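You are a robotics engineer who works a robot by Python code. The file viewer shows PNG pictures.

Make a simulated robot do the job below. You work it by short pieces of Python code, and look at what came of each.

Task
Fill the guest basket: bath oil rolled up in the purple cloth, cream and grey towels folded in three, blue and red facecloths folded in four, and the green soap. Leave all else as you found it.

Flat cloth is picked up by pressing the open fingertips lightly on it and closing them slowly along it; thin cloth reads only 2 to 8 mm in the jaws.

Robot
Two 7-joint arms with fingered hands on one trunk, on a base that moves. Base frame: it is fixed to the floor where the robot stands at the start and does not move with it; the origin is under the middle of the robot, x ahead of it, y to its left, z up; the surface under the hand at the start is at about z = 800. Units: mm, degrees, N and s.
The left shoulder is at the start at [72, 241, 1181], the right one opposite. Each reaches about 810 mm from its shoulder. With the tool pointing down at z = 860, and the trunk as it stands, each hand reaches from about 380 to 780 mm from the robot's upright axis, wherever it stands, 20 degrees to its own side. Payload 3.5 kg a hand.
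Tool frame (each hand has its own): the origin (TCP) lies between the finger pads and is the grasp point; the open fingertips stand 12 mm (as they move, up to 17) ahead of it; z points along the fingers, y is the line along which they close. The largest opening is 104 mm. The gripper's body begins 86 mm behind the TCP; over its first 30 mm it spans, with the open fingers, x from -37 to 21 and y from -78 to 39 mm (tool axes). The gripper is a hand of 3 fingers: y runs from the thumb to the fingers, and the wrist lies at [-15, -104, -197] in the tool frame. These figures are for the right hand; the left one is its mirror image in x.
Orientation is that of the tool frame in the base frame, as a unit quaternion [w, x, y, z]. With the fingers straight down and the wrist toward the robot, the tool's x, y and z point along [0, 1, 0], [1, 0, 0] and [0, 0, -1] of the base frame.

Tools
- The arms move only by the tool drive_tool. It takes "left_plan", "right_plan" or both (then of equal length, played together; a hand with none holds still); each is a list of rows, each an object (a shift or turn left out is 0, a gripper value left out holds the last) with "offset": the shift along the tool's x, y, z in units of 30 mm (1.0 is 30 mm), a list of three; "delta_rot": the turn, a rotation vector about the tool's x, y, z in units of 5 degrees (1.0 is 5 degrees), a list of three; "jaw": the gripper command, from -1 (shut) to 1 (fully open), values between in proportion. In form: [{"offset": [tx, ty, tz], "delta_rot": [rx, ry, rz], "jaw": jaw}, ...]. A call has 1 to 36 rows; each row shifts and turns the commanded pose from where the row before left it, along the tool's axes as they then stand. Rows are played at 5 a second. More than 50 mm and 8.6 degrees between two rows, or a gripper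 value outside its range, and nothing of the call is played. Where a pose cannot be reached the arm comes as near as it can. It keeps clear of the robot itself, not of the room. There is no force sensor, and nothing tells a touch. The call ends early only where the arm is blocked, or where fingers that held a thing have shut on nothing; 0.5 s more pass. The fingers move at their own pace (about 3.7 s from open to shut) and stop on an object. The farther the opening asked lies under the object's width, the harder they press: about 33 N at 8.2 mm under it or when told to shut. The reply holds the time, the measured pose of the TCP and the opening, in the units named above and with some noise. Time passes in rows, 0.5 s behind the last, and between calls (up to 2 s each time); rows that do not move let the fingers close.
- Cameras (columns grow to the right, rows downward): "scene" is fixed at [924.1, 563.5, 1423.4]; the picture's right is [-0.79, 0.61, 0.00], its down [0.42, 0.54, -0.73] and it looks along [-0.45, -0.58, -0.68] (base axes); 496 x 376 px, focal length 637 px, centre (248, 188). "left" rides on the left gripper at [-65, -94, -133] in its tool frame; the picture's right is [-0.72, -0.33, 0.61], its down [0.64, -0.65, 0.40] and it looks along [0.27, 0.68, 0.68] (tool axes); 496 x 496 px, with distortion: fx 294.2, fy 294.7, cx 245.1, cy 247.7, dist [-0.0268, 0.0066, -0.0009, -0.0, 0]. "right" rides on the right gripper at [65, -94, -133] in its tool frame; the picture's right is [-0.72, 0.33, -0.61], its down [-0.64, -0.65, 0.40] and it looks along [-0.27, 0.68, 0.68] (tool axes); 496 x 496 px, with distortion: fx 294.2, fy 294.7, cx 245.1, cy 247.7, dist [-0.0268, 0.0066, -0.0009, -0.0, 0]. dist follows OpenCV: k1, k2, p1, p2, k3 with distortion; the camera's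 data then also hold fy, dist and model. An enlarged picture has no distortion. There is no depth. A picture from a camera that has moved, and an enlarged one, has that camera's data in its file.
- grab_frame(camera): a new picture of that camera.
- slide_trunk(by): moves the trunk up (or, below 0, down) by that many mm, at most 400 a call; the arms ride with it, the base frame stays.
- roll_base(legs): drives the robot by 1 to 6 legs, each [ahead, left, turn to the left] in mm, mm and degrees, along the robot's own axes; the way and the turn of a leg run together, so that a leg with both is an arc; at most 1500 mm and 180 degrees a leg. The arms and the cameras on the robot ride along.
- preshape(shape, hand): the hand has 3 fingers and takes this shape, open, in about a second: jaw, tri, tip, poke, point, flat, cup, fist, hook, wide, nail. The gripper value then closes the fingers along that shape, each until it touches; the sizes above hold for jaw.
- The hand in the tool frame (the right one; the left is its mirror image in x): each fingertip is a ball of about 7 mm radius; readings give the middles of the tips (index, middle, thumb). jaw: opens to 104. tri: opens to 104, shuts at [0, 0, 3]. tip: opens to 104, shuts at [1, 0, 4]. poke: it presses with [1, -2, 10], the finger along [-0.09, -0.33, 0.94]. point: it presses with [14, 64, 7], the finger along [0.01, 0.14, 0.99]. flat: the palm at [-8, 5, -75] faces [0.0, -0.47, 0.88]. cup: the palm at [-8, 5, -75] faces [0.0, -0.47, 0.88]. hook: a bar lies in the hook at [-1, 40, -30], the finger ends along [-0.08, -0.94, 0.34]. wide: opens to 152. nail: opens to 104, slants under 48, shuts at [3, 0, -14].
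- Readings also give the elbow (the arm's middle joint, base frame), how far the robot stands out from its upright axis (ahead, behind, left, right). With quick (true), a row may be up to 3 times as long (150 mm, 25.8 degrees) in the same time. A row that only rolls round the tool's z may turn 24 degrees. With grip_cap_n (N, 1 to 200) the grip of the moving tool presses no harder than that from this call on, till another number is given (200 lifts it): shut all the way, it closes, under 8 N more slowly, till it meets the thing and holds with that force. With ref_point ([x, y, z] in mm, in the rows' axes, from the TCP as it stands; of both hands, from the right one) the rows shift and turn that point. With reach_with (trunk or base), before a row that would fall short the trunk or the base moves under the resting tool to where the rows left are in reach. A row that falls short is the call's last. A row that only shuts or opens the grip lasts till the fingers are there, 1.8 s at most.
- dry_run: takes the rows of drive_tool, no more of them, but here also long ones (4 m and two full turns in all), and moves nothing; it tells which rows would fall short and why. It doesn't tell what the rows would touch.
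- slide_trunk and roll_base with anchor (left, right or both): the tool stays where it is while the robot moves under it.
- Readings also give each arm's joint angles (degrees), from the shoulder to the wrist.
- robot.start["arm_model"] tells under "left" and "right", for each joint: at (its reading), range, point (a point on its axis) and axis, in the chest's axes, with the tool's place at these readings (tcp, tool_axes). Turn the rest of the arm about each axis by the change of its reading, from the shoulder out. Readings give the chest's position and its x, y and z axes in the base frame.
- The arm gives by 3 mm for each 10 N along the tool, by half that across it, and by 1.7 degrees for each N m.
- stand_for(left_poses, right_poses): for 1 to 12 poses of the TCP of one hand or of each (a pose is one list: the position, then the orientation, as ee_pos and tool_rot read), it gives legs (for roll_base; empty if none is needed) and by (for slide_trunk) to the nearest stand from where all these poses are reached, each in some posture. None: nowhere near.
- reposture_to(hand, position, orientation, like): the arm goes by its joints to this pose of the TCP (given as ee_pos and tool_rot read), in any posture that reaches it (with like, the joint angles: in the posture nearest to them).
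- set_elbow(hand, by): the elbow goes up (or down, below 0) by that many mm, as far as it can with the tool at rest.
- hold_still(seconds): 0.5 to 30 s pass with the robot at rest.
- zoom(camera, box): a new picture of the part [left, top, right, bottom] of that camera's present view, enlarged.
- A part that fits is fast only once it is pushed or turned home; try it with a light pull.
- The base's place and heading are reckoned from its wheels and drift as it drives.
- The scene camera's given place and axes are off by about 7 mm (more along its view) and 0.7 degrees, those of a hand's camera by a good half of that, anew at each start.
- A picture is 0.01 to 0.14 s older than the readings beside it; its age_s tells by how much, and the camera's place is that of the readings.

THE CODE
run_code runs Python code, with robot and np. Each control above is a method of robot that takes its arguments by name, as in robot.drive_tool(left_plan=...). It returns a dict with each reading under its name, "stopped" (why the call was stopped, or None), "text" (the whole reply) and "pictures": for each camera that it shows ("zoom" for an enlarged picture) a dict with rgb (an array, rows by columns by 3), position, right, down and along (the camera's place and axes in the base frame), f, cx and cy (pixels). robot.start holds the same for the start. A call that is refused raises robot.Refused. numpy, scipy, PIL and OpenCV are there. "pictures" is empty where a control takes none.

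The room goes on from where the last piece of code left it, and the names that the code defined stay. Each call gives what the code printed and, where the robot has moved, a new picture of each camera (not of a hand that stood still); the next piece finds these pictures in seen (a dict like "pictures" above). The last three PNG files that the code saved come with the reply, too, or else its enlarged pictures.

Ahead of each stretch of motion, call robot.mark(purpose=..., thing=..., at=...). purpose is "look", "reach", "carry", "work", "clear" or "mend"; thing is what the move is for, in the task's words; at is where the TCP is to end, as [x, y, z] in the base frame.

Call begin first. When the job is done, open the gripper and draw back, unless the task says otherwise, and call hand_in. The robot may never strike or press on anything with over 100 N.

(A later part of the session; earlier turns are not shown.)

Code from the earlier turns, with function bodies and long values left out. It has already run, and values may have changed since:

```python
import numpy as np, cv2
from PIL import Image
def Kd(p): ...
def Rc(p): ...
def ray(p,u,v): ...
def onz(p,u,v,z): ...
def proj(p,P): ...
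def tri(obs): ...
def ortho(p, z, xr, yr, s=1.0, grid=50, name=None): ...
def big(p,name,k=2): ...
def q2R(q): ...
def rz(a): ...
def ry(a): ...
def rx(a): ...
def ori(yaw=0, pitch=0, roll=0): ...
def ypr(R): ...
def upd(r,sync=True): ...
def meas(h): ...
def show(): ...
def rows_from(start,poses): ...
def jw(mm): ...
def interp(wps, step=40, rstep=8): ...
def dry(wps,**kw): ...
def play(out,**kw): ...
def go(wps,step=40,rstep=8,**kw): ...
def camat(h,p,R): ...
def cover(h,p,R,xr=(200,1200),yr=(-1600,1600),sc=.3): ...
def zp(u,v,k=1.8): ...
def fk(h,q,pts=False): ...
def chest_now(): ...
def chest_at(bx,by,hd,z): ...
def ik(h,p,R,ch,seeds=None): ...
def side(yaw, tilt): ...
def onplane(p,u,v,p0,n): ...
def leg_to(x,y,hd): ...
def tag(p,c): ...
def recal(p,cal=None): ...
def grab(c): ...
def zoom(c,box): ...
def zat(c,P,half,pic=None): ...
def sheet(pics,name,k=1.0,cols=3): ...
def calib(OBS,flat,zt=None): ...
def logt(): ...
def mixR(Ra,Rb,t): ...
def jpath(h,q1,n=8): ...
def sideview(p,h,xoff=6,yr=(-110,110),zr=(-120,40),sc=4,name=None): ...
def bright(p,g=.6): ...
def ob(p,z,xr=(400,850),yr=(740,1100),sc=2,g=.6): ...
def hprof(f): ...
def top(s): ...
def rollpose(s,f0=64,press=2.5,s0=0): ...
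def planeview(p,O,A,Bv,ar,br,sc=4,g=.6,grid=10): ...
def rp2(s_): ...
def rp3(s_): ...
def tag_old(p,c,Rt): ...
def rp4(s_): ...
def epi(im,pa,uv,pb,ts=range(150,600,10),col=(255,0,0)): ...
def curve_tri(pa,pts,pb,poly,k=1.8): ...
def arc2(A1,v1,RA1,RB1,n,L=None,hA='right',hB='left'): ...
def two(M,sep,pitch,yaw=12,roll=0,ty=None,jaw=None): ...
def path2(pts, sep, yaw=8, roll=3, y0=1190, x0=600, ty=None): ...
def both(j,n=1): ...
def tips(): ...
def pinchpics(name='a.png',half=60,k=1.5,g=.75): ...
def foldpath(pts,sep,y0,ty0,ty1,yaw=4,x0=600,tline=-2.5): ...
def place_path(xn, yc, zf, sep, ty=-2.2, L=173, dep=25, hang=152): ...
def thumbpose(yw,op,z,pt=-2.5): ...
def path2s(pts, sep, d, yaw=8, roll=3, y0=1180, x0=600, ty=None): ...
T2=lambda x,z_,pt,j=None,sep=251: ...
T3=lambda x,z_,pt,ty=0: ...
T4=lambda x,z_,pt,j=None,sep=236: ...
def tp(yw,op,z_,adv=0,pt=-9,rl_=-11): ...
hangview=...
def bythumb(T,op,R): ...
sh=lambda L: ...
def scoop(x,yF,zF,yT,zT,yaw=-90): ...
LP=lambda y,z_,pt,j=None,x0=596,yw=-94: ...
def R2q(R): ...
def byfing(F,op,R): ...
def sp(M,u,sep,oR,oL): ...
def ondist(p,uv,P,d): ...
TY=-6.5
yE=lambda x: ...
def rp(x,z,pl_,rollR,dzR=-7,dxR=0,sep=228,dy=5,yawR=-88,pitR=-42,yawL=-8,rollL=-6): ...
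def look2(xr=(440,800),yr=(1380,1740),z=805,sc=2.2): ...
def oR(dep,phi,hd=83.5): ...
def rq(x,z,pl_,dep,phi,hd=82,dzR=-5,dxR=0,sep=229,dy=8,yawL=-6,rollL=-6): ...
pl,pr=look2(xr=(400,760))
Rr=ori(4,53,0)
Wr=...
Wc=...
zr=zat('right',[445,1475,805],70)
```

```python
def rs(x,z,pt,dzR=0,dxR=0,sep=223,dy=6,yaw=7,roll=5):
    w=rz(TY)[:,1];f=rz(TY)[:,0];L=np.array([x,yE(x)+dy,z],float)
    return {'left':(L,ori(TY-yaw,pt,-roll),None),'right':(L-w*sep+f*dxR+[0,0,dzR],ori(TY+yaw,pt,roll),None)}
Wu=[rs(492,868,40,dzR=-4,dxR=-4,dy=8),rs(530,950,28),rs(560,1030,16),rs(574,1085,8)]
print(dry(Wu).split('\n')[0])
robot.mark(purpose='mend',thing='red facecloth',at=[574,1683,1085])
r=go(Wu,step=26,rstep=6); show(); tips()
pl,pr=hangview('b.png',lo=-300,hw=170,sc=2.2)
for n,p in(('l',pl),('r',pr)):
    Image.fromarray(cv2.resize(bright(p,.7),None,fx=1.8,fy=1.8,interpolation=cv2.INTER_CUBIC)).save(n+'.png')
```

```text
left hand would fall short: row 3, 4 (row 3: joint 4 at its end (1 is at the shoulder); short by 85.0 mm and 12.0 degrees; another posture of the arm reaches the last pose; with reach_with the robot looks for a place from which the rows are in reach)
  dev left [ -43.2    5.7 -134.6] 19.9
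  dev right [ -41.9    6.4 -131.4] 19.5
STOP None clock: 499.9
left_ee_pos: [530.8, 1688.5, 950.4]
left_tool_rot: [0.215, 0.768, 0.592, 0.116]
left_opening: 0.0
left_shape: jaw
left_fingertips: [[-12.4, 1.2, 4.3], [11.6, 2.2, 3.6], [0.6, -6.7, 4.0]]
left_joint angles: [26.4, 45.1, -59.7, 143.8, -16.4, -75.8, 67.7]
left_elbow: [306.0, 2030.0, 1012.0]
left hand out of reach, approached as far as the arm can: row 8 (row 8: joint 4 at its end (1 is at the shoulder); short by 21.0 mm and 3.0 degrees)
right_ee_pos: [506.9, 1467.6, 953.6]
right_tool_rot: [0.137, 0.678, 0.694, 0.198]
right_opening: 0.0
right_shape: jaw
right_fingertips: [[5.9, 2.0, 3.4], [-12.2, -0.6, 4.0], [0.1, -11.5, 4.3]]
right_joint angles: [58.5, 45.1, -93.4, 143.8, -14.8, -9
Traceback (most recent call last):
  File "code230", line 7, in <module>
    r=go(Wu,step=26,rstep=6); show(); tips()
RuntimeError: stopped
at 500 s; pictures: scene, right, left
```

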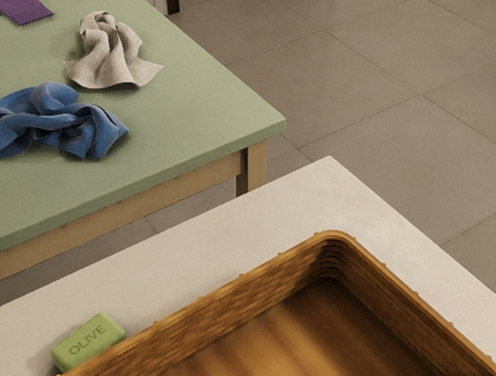

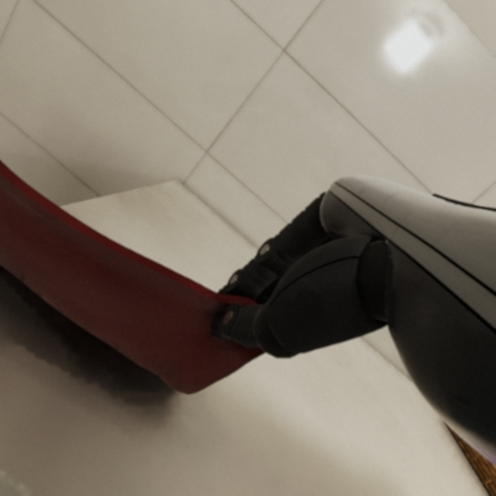

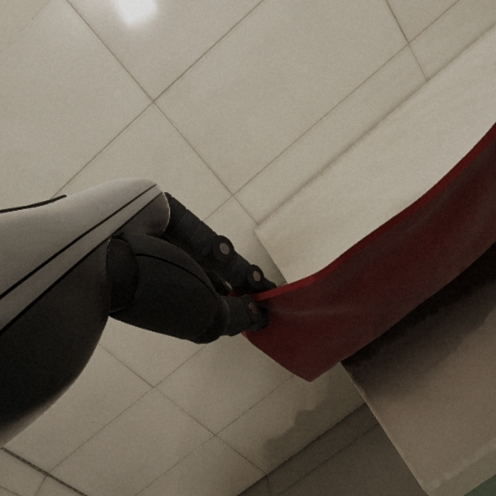

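```python
show()
for Wu in ([rs(580,1000,20),rs(598,1050,8),rs(590,1085,0)],[rs(590,1000,18),rs(615,1050,8),rs(610,1085,2)]):
    print(dry(Wu+[rs(578,1066,-2),rs(596,1038,-4),rs(628,1004,-6),rs(660,970,-8),rs(694,936,-8)]).split('\n')[0])
```

```text
left [ 530.8 1688.5  950.4] ypr [-13.5  27.9  -5. ] open 0.0 jaw q [26.4, 45.1, -59.7, 143.8, -16.4, -75.8, 67.7] elb [306.0, 2030.0, 1012.0]
right [ 506.9 1467.6  953.6] ypr [ 0.1 27.4  5.1] open 0.0 jaw q [58.5, 45.1, -93.4, 143.8, -14.8, -90.2, 90.9] elb [317.0, 1155.0, 1079.0]
base [114.7, 1610.6, -5.2] trunk [-320.0, 434.0] chest [154.5, 1605.2, 1225.8] t 499.9 stopped None
every row is in reach
every row is in reach
at 500 s; pictures: scene
```

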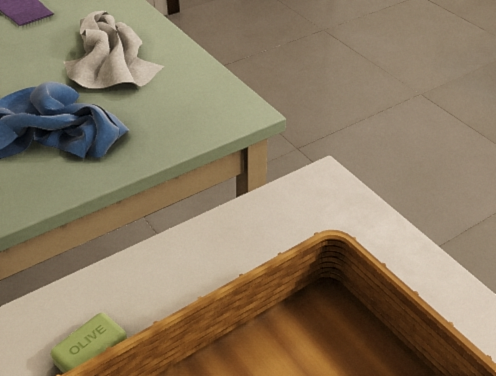

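```python
Wu=[rs(580,1000,20),rs(598,1050,8),rs(590,1085,0)]
robot.mark(purpose='mend',thing='red facecloth',at=[590,1681,1085])
r=go(Wu,step=26,rstep=6); show(); tips()
pl,pr=hangview('b.png',lo=-300,hw=170,sc=2.2)
for n,p in(('l',pl),('r',pr)):
    Image.fromarray(cv2.resize(bright(p,.7),None,fx=1.8,fy=1.8,interpolation=cv2.INTER_CUBIC)).save(n+'.png')
```

```text
left [ 590.  1681.1 1084.8] ypr [-13.6  -0.2  -5.1] open 0.0 jaw q [68.6, 31.5, -45.2, 124.0, 49.4, -106.1, 58.3] elb [454.0, 1960.0, 1117.0]
right [ 564.2 1460.3 1085. ] ypr [0.7 0.1 4.9] open 0.0 jaw q [88.2, 39.7, -68.8, 125.2, 58.6, -93.0, 74.4] elb [384.0, 1170.0, 1198.0]
base [114.8, 1610.6, -5.2] trunk [-320.0, 434.0] chest [154.5, 1605.2, 1226.2] t 502.1 stopped None
L 0.0 [[-12.4, 1.2, 4.3], [11.6, 2.2, 3.6], [0.6, -6.7, 4.0]] R 0.0 [[5.9, 2.0, 3.4], [-12.4, -1.4, 3.3], [0.0, -9.7, 4.5]]
at 503 s; pictures: scene, right, left, b.png, l.png, r.png
```

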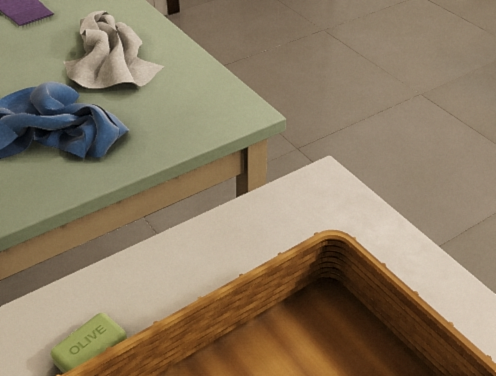

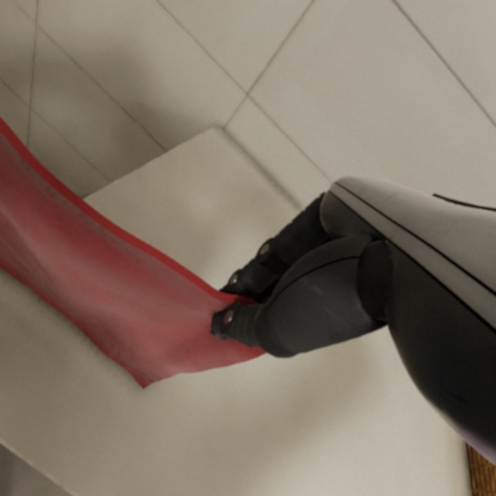

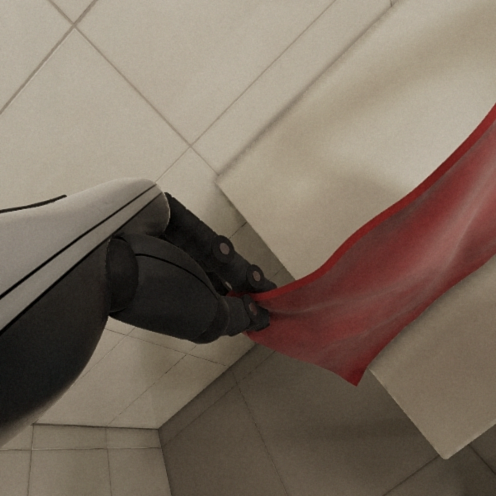

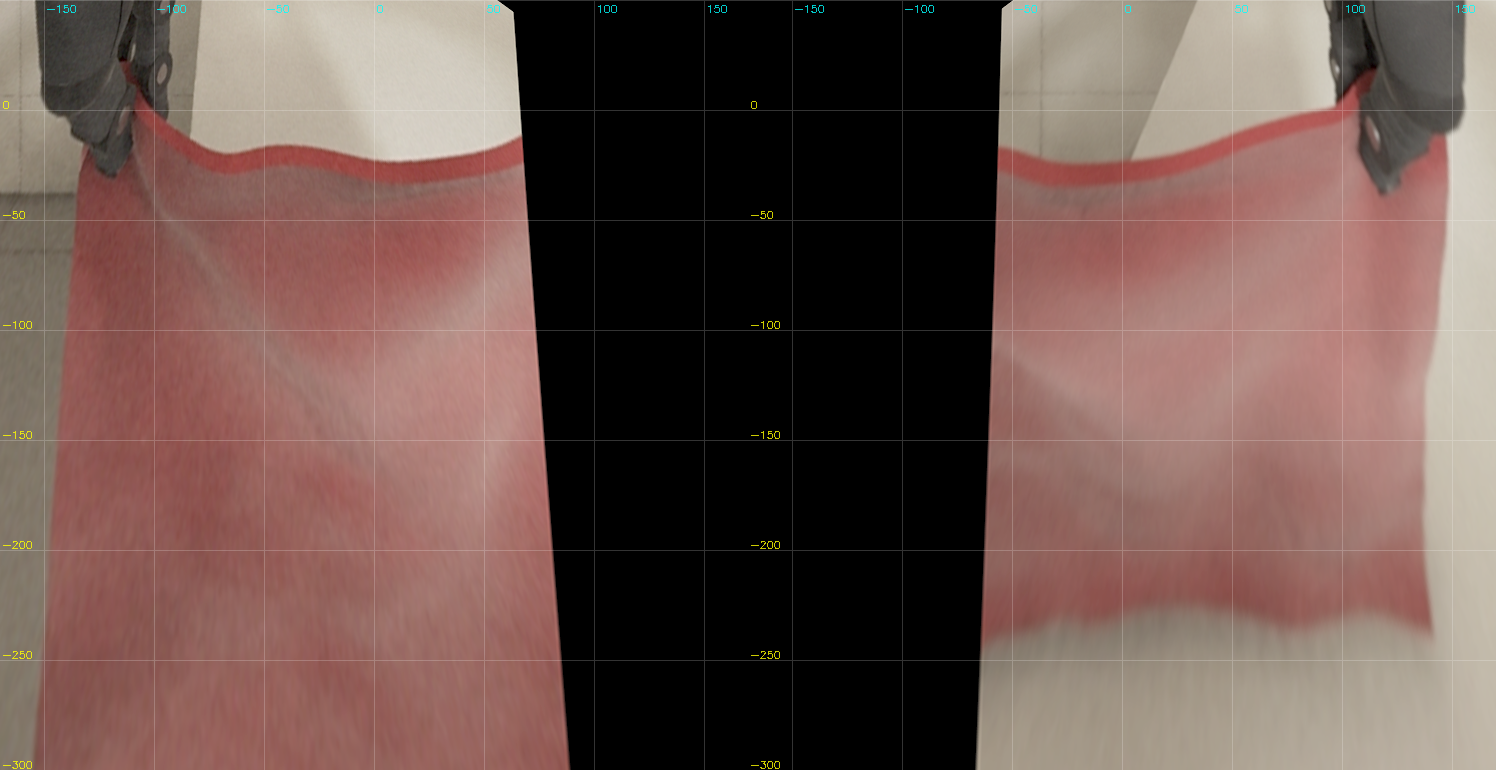

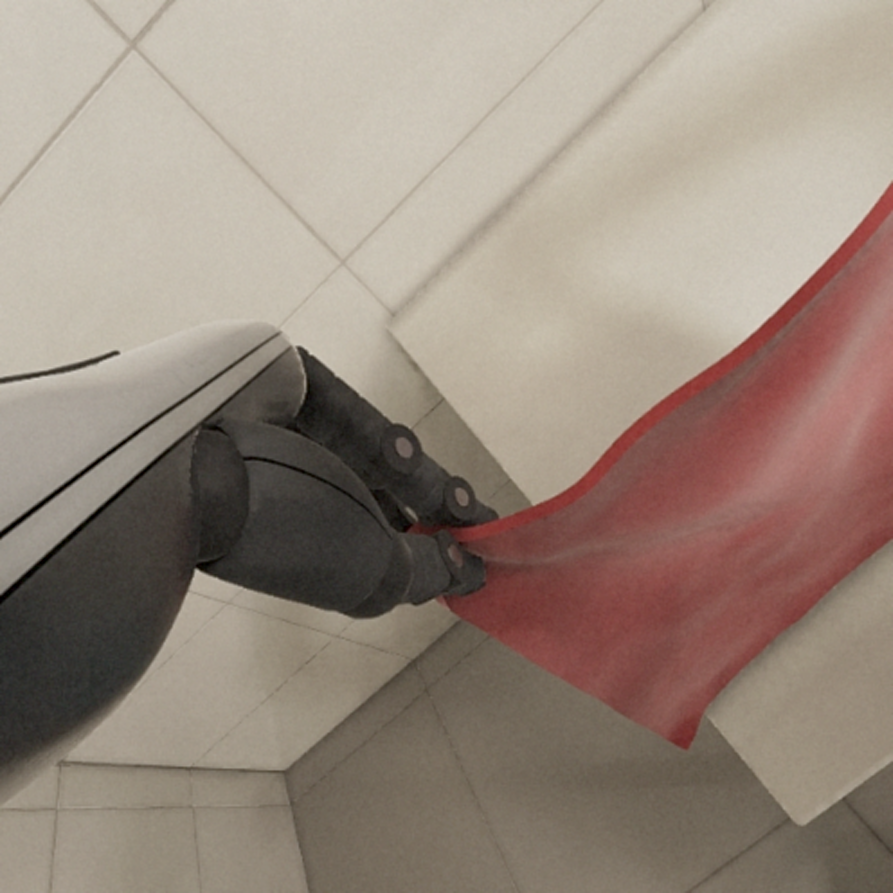

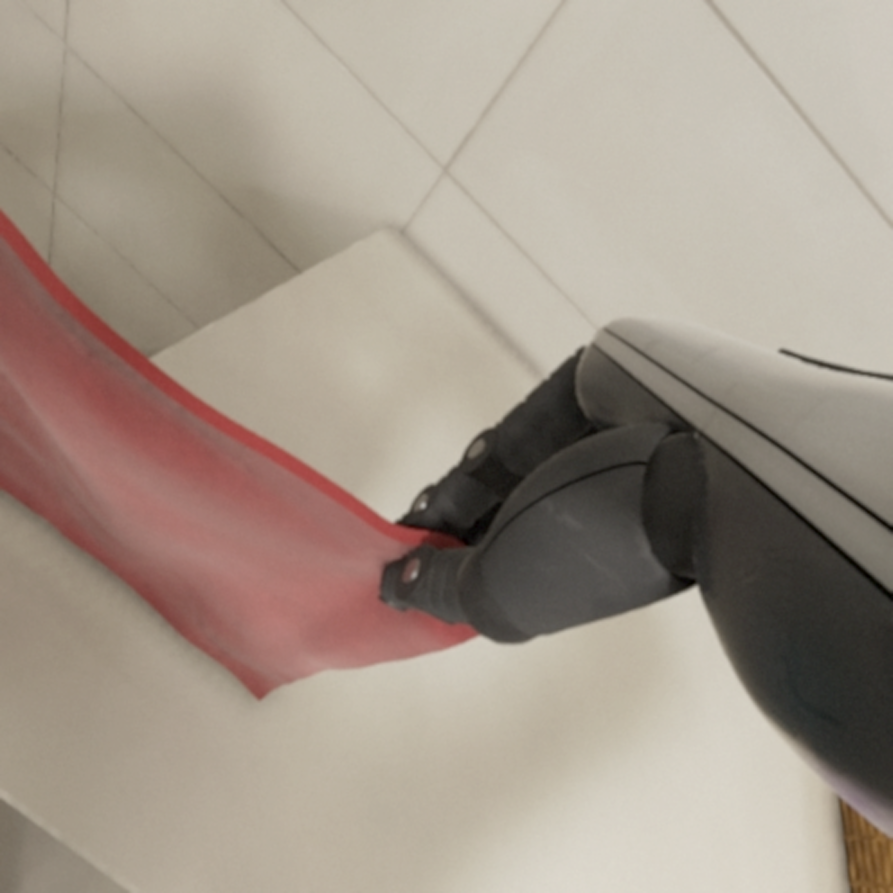

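```python
pL,pR=meas('left')[0],meas('right')[0]
print('R3',ondist(pl,(688,748),pL,263),'R4',ondist(pr,(261,699),pR,262))
for z_ in (805,822):
    print(z_,[tuple(onz(pl,*zp(*uv),z_)[:2].round(0)) for uv in [(688,748),(720,690),(800,610),(890,540)]],[tuple(onz(pr,*zp(*uv),z_)[:2].round(0)) for uv in [(0,490),(100,560),(190,640),(261,699)]])
```

```text
R3 [[ 546. 1701.  827.]] R4 [[ 567. 1425.  826.]]
805 [(np.float64(549.0), np.float64(1704.0)), (np.float64(559.0), np.float64(1662.0)), (np.float64(557.0), np.float64(1587.0)), (np.float64(548.0), np.float64(1516.0))] [(np.float64(594.0), np.float64(1645.0)), (np.float64(592.0), np.float64(1568.0)), (np.float64(580.0), np.float64(1486.0)), (np.float64(572.0), np.float64(1420.0))]
822 [(np.float64(546.0), np.float64(1702.0)), (np.float64(556.0), np.float64(1661.0)), (np.float64(554.0), np.float64(1590.0)), (np.float64(545.0), np.float64(1522.0))] [(np.float64(589.0), np.float64(1639.0)), (np.float64(587.0), np.float64(1565.0)), (np.float64(576.0), np.float64(1487.0)), (np.float64(568.0), np.float64(1424.0))]
at 503 s; pictures: none, as the robot has not moved
```

```python
pl,pr=look2(xr=(460,700),z=822,sc=2.2)
```

```text
at 505 s; pictures: l.png, r.png, a.png
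```

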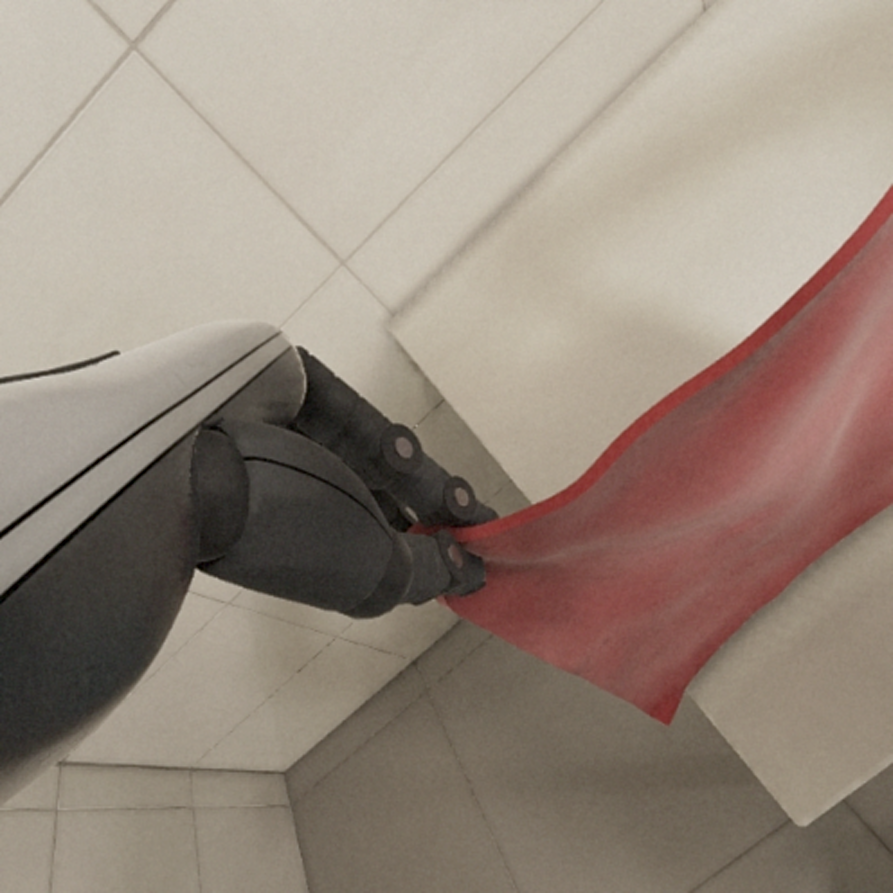

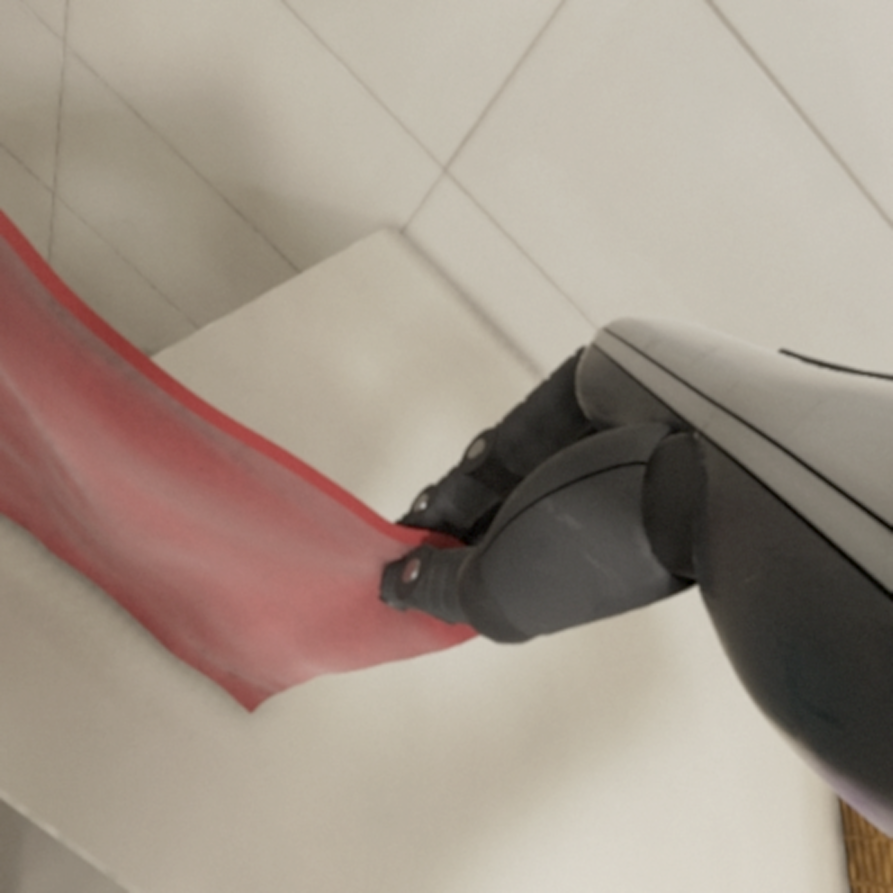

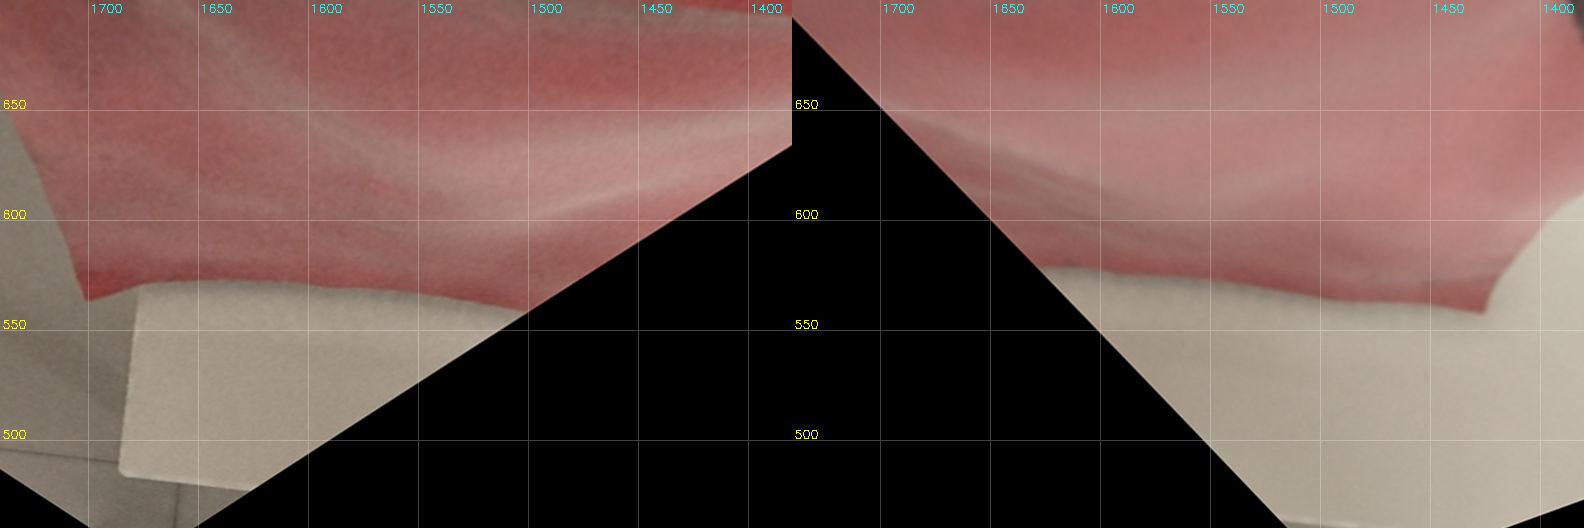

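```python
Wf=[rs(592,1064,-2,sep=226,dy=7),rs(612,1038,-4,sep=226,dy=7),rs(645,1003,-6,sep=226,dy=7),rs(678,969,-6,sep=226,dy=7),rs(706,940,-2,sep=226,dy=7)]
d=dry(Wf).split('\n')[0]; print(d)
if d.startswith('every'):
    robot.mark(purpose='work',thing='red facecloth',at=[706,1669,940])
    r=go(Wf,step=18,rstep=6); show(); tips()
    pl,pr=look2(xr=(480,780),z=805,sc=2.2)
```

```text
every row is in reach
left [ 706.2 1668.7  940.1] ypr [-13.6  -2.3  -5.1] open 0.0 jaw q [61.6, 26.3, -54.8, 90.9, 38.4, -76.7, 43.2] elb [445.0, 1933.0, 1077.0]
right [ 679.9 1445.9  939.7] ypr [ 1.  -1.9  4.9] open 0.0 jaw q [74.9, 31.9, -75.8, 93.1, 45.7, -68.9, 58.2] elb [394.0, 1206.0, 1131.0]
base [114.8, 1610.6, -5.2] trunk [-320.0, 434.0] chest [154.6, 1605.3, 1226.0] t 510.5 stopped None
L 0.0 [[-12.4, 1.2, 4.3], [11.6, 2.2, 3.6], [0.6, -6.7, 4.0]] R 0.0 [[5.9, 2.0, 3.4], [-12.4, -1.4, 3.3], [0.0, -9.7, 4.5]]
at 511 s; pictures: scene, right, left, l.png, r.png, a.png
```

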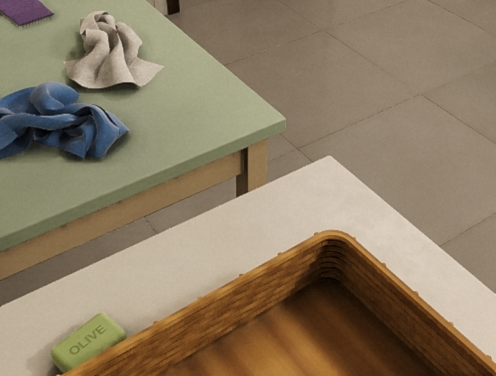

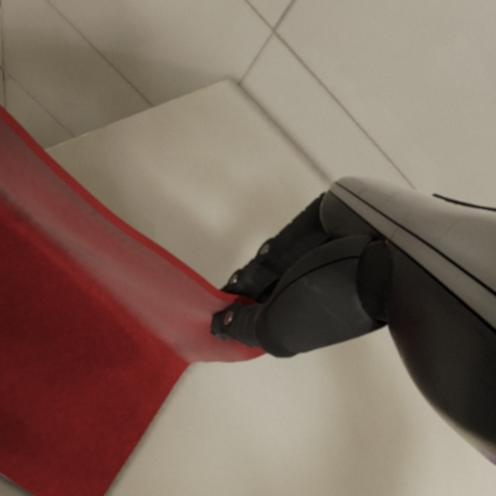

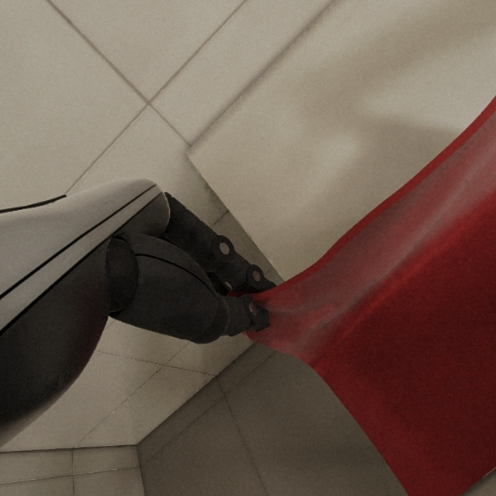

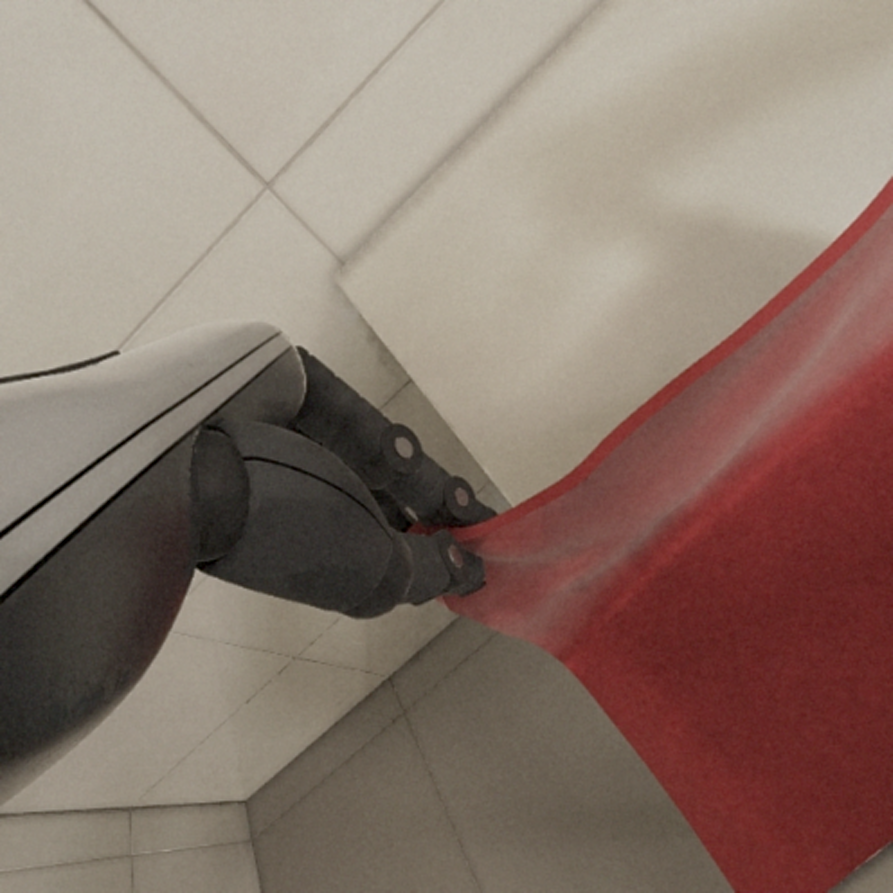

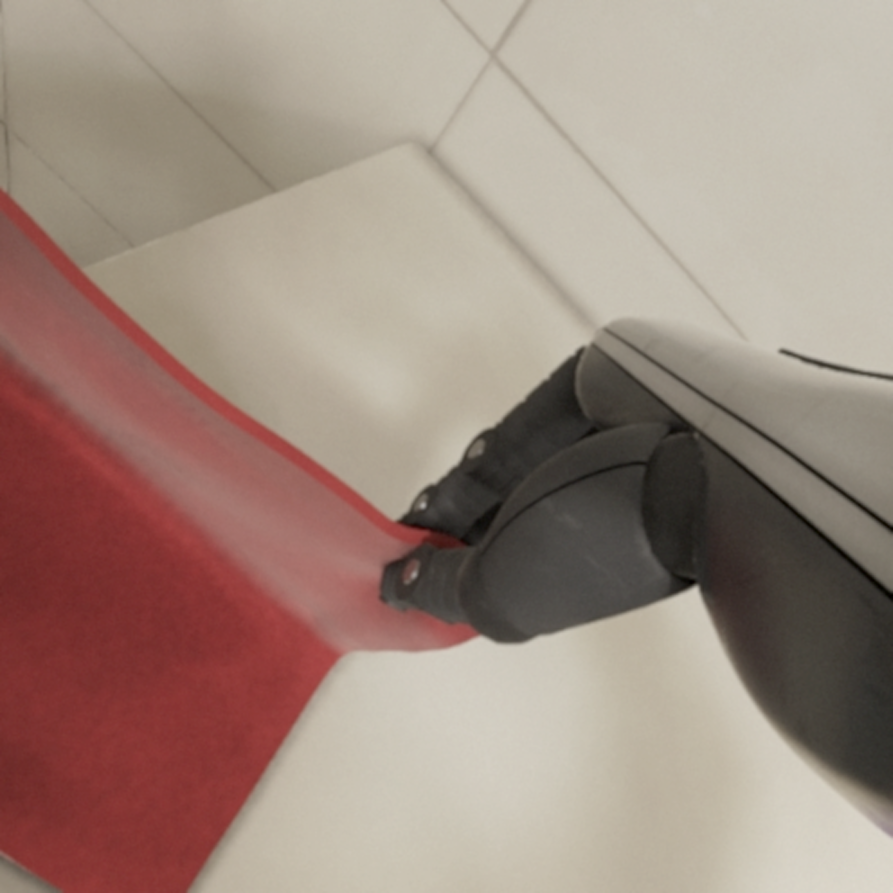

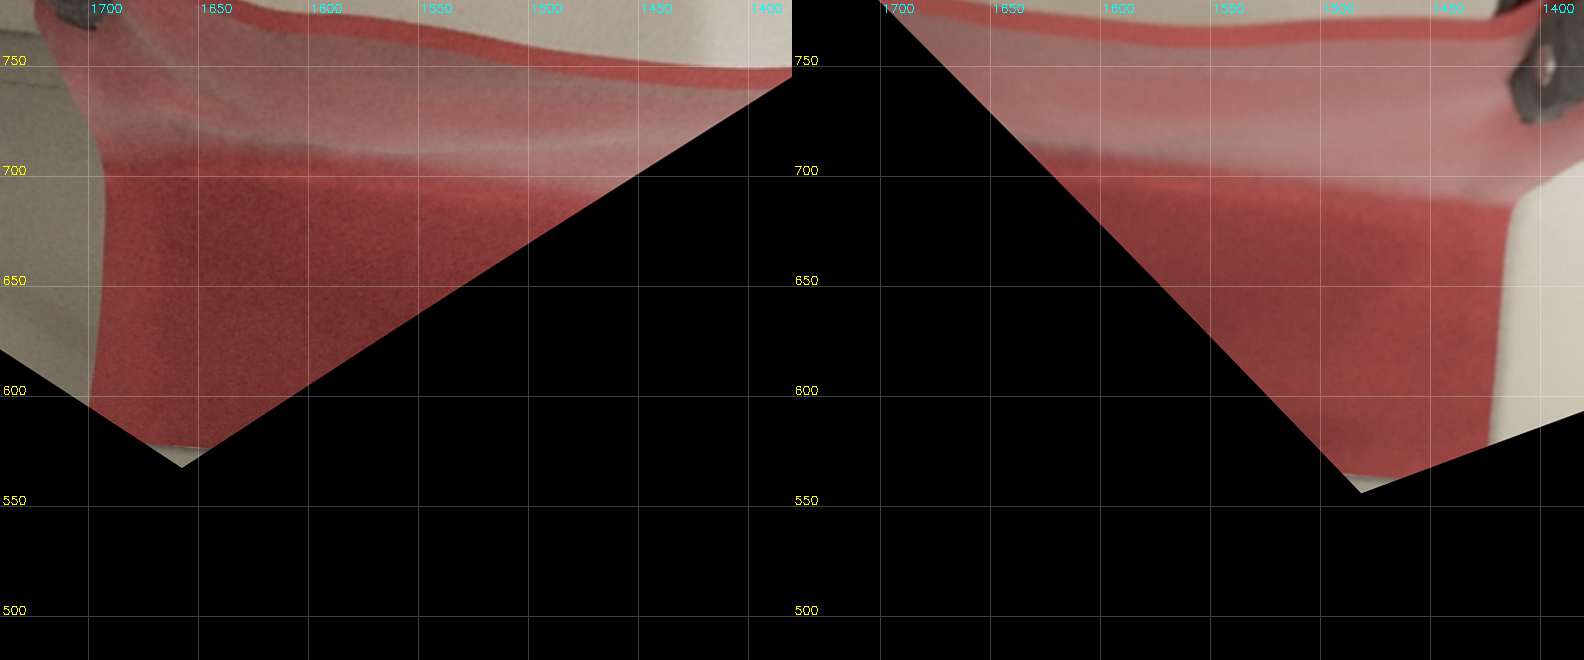

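```python
def rt(x,z,pt,dzR=0,dxR=0,sep=225,yaw=7,roll=5,hd=-4.6,y600=1676):
    w=rz(hd)[:,1];f=rz(hd)[:,0];L=np.array([x,y600+np.tan(np.radians(hd))*(x-600),z],float)
    return {'left':(L,ori(hd-yaw,pt,-roll),None),'right':(L-w*sep+f*dxR+[0,0,dzR],ori(hd+yaw,pt,roll),None)}
Wg=[rt(700,926,6),rt(676,908,18),rt(648,886,30),rt(622,858,40),rt(603,832,45,dxR=2)]
d=dry(Wg).split('\n')[0]; print(d)
if d.startswith('every'):
    robot.mark(purpose='work',thing='red facecloth',at=[603,1676,832])
    r=go(Wg,step=16,rstep=6); show(); tips()
    pl,pr=look2(xr=(500,780),z=805,sc=2.2)
```

```text
every row is in reach
left [ 602.3 1675.9  832.2] ypr [-11.8  45.   -5. ] open 0.0 jaw q [13.4, 32.8, -55.7, 105.5, -62.8, -44.2, 97.0] elb [257.0, 1982.0, 961.0]
right [ 586.5 1451.7  832.1] ypr [ 2.6 45.2  5. ] open 0.0 jaw q [33.2, 39.9, -81.1, 104.9, -57.9, -57.7, 109.6] elb [253.0, 1183.0, 1003.0]
base [114.8, 1610.6, -5.2] trunk [-320.0, 434.0] chest [154.4, 1605.3, 1225.7] t 513.8 stopped None
L 0.0 [[-12.4, 1.2, 4.3], [11.6, 2.2, 3.6], [0.6, -6.7, 4.0]] R 0.0 [[6.0, 1.1, 4.2], [-11.9, -1.5, 4.0], [0.0, -9.7, 4.5]]
at 514 s; pictures: scene, right, left, l.png, r.png, a.png
```

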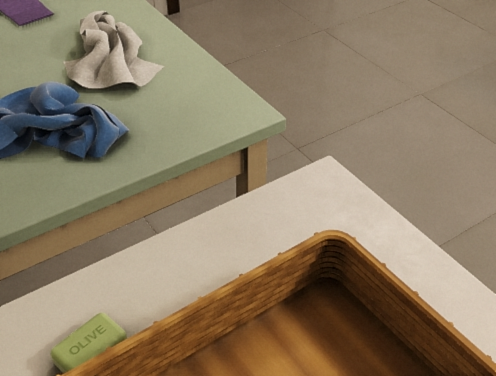

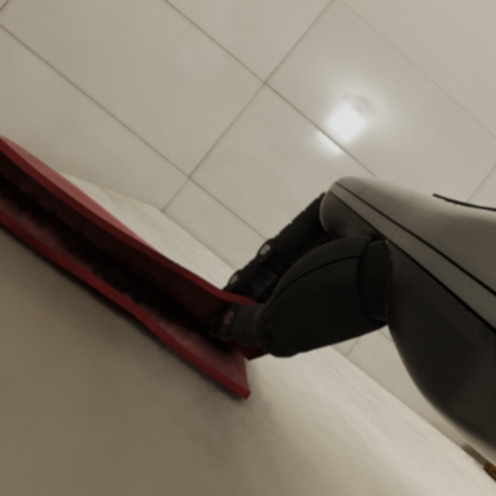

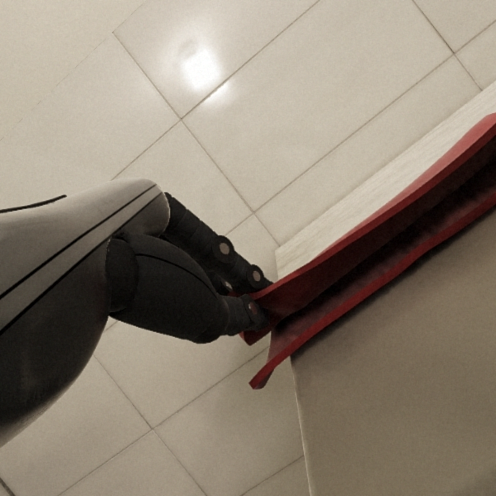

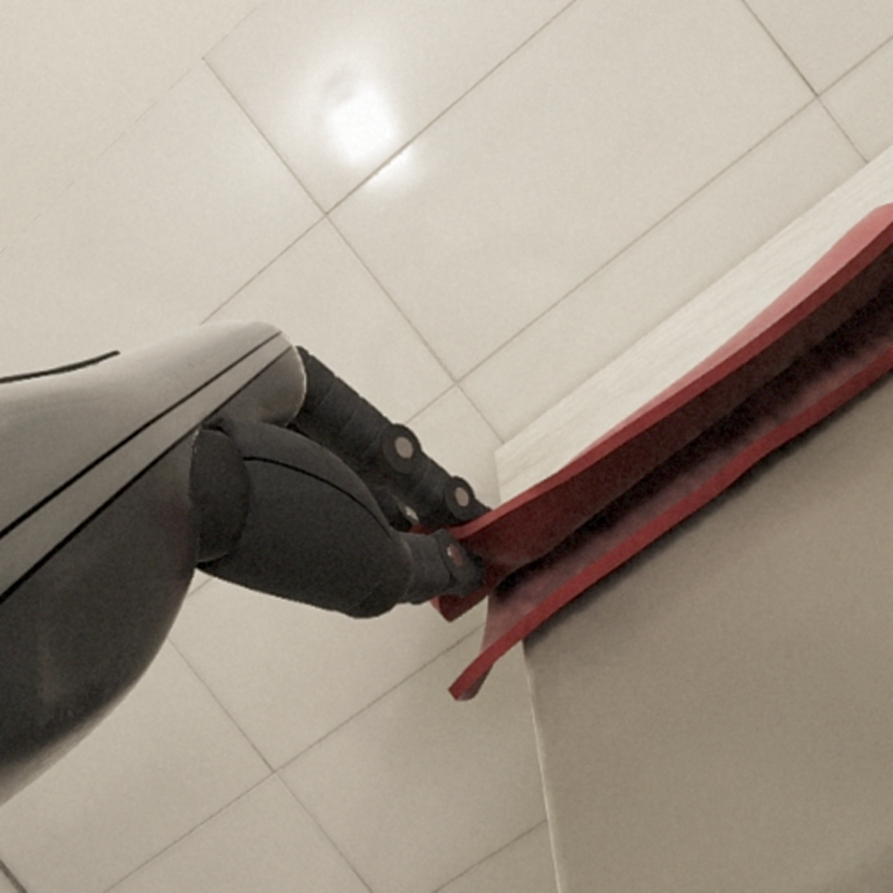

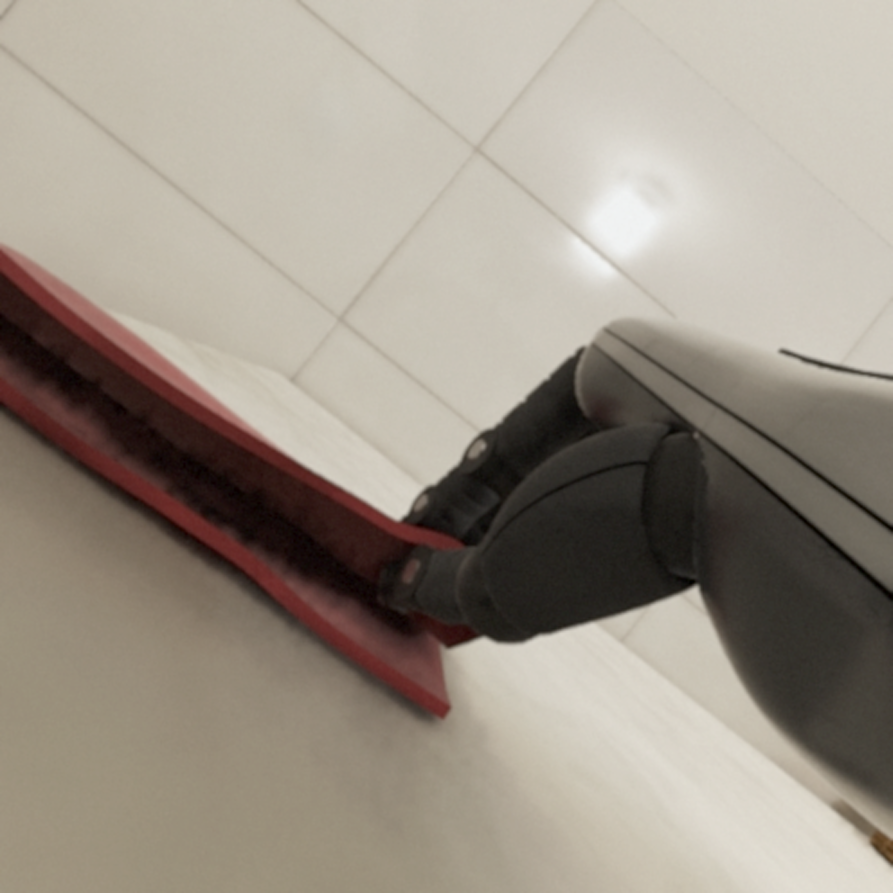

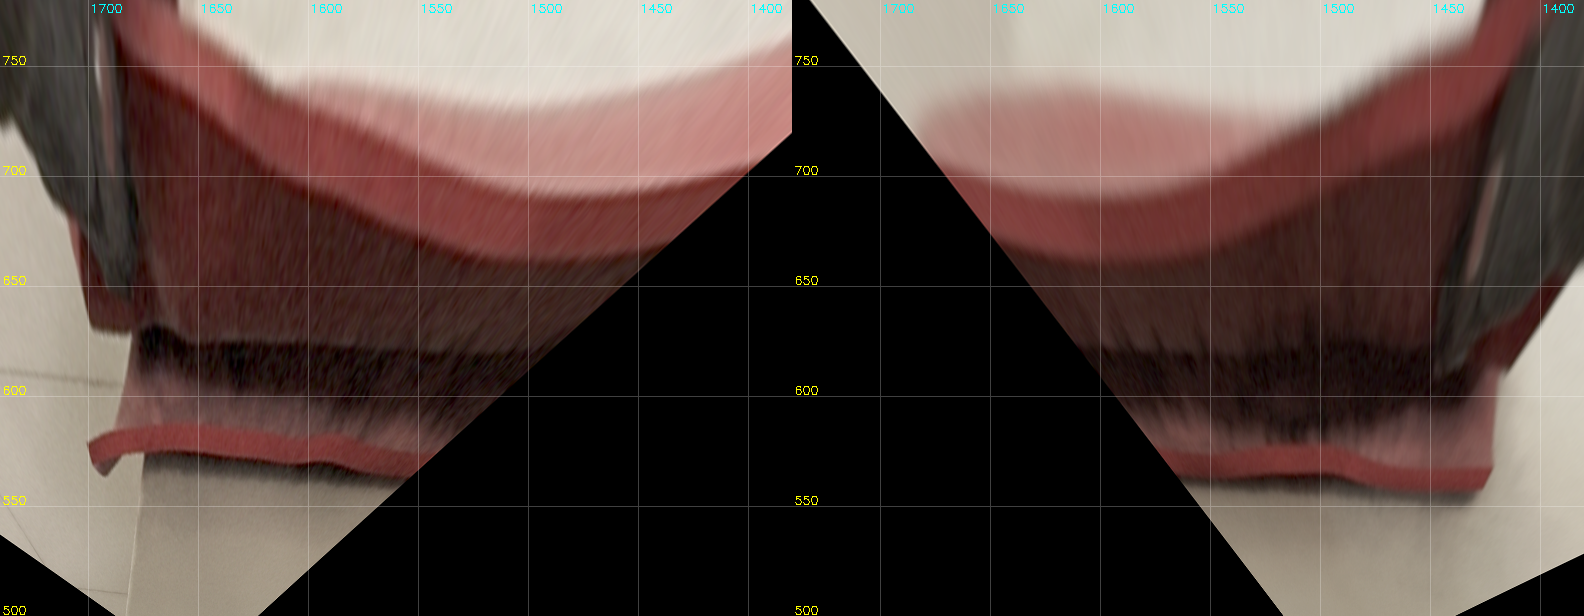

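```python
robot.mark(purpose='clear',thing='red facecloth',at=[560,1680,838])
def withjaw(w,j): return {h:(w[h][0],w[h][1],j) for h in w}
Wo=[withjaw(rt(603,834,45,dxR=2),jw(24)),dict(withjaw(rt(603,834,45,dxR=2),jw(24)),n=4),rt(583,836,45,dxR=2),rt(560,840,45,dxR=2)]
r=go(Wo,step=12,rstep=6); show(); tips()
pl,pr=look2(xr=(500,780),z=810,sc=2.2)
```

```text
left [ 559.8 1679.4  840.5] ypr [-11.7  44.9  -5.1] open 25.8 jaw q [8.2, 35.8, -57.2, 112.9, -65.2, -48.6, 95.9] elb [234.0, 1997.0, 966.0]
right [ 543.1 1455.1  839.6] ypr [ 2.7 45.1  4.9] open 25.8 jaw q [29.7, 42.8, -83.4, 112.4, -60.4, -63.1, 107.5] elb [234.0, 1172.0, 1004.0]
base [114.8, 1610.6, -5.2] trunk [-320.0, 434.0] chest [154.5, 1605.2, 1226.0] t 516.1 stopped None
L 25.8 [[-6.4, 19.4, 4.0], [10.8, 19.6, 3.8], [-0.4, -20.7, 2.9]] R 25.8 [[5.8, 19.6, 3.5], [-11.1, 18.8, 3.7], [-0.1, -20.1, 2.9]]
at 516 s; pictures: scene, right, left, l.png, r.png, a.png
```

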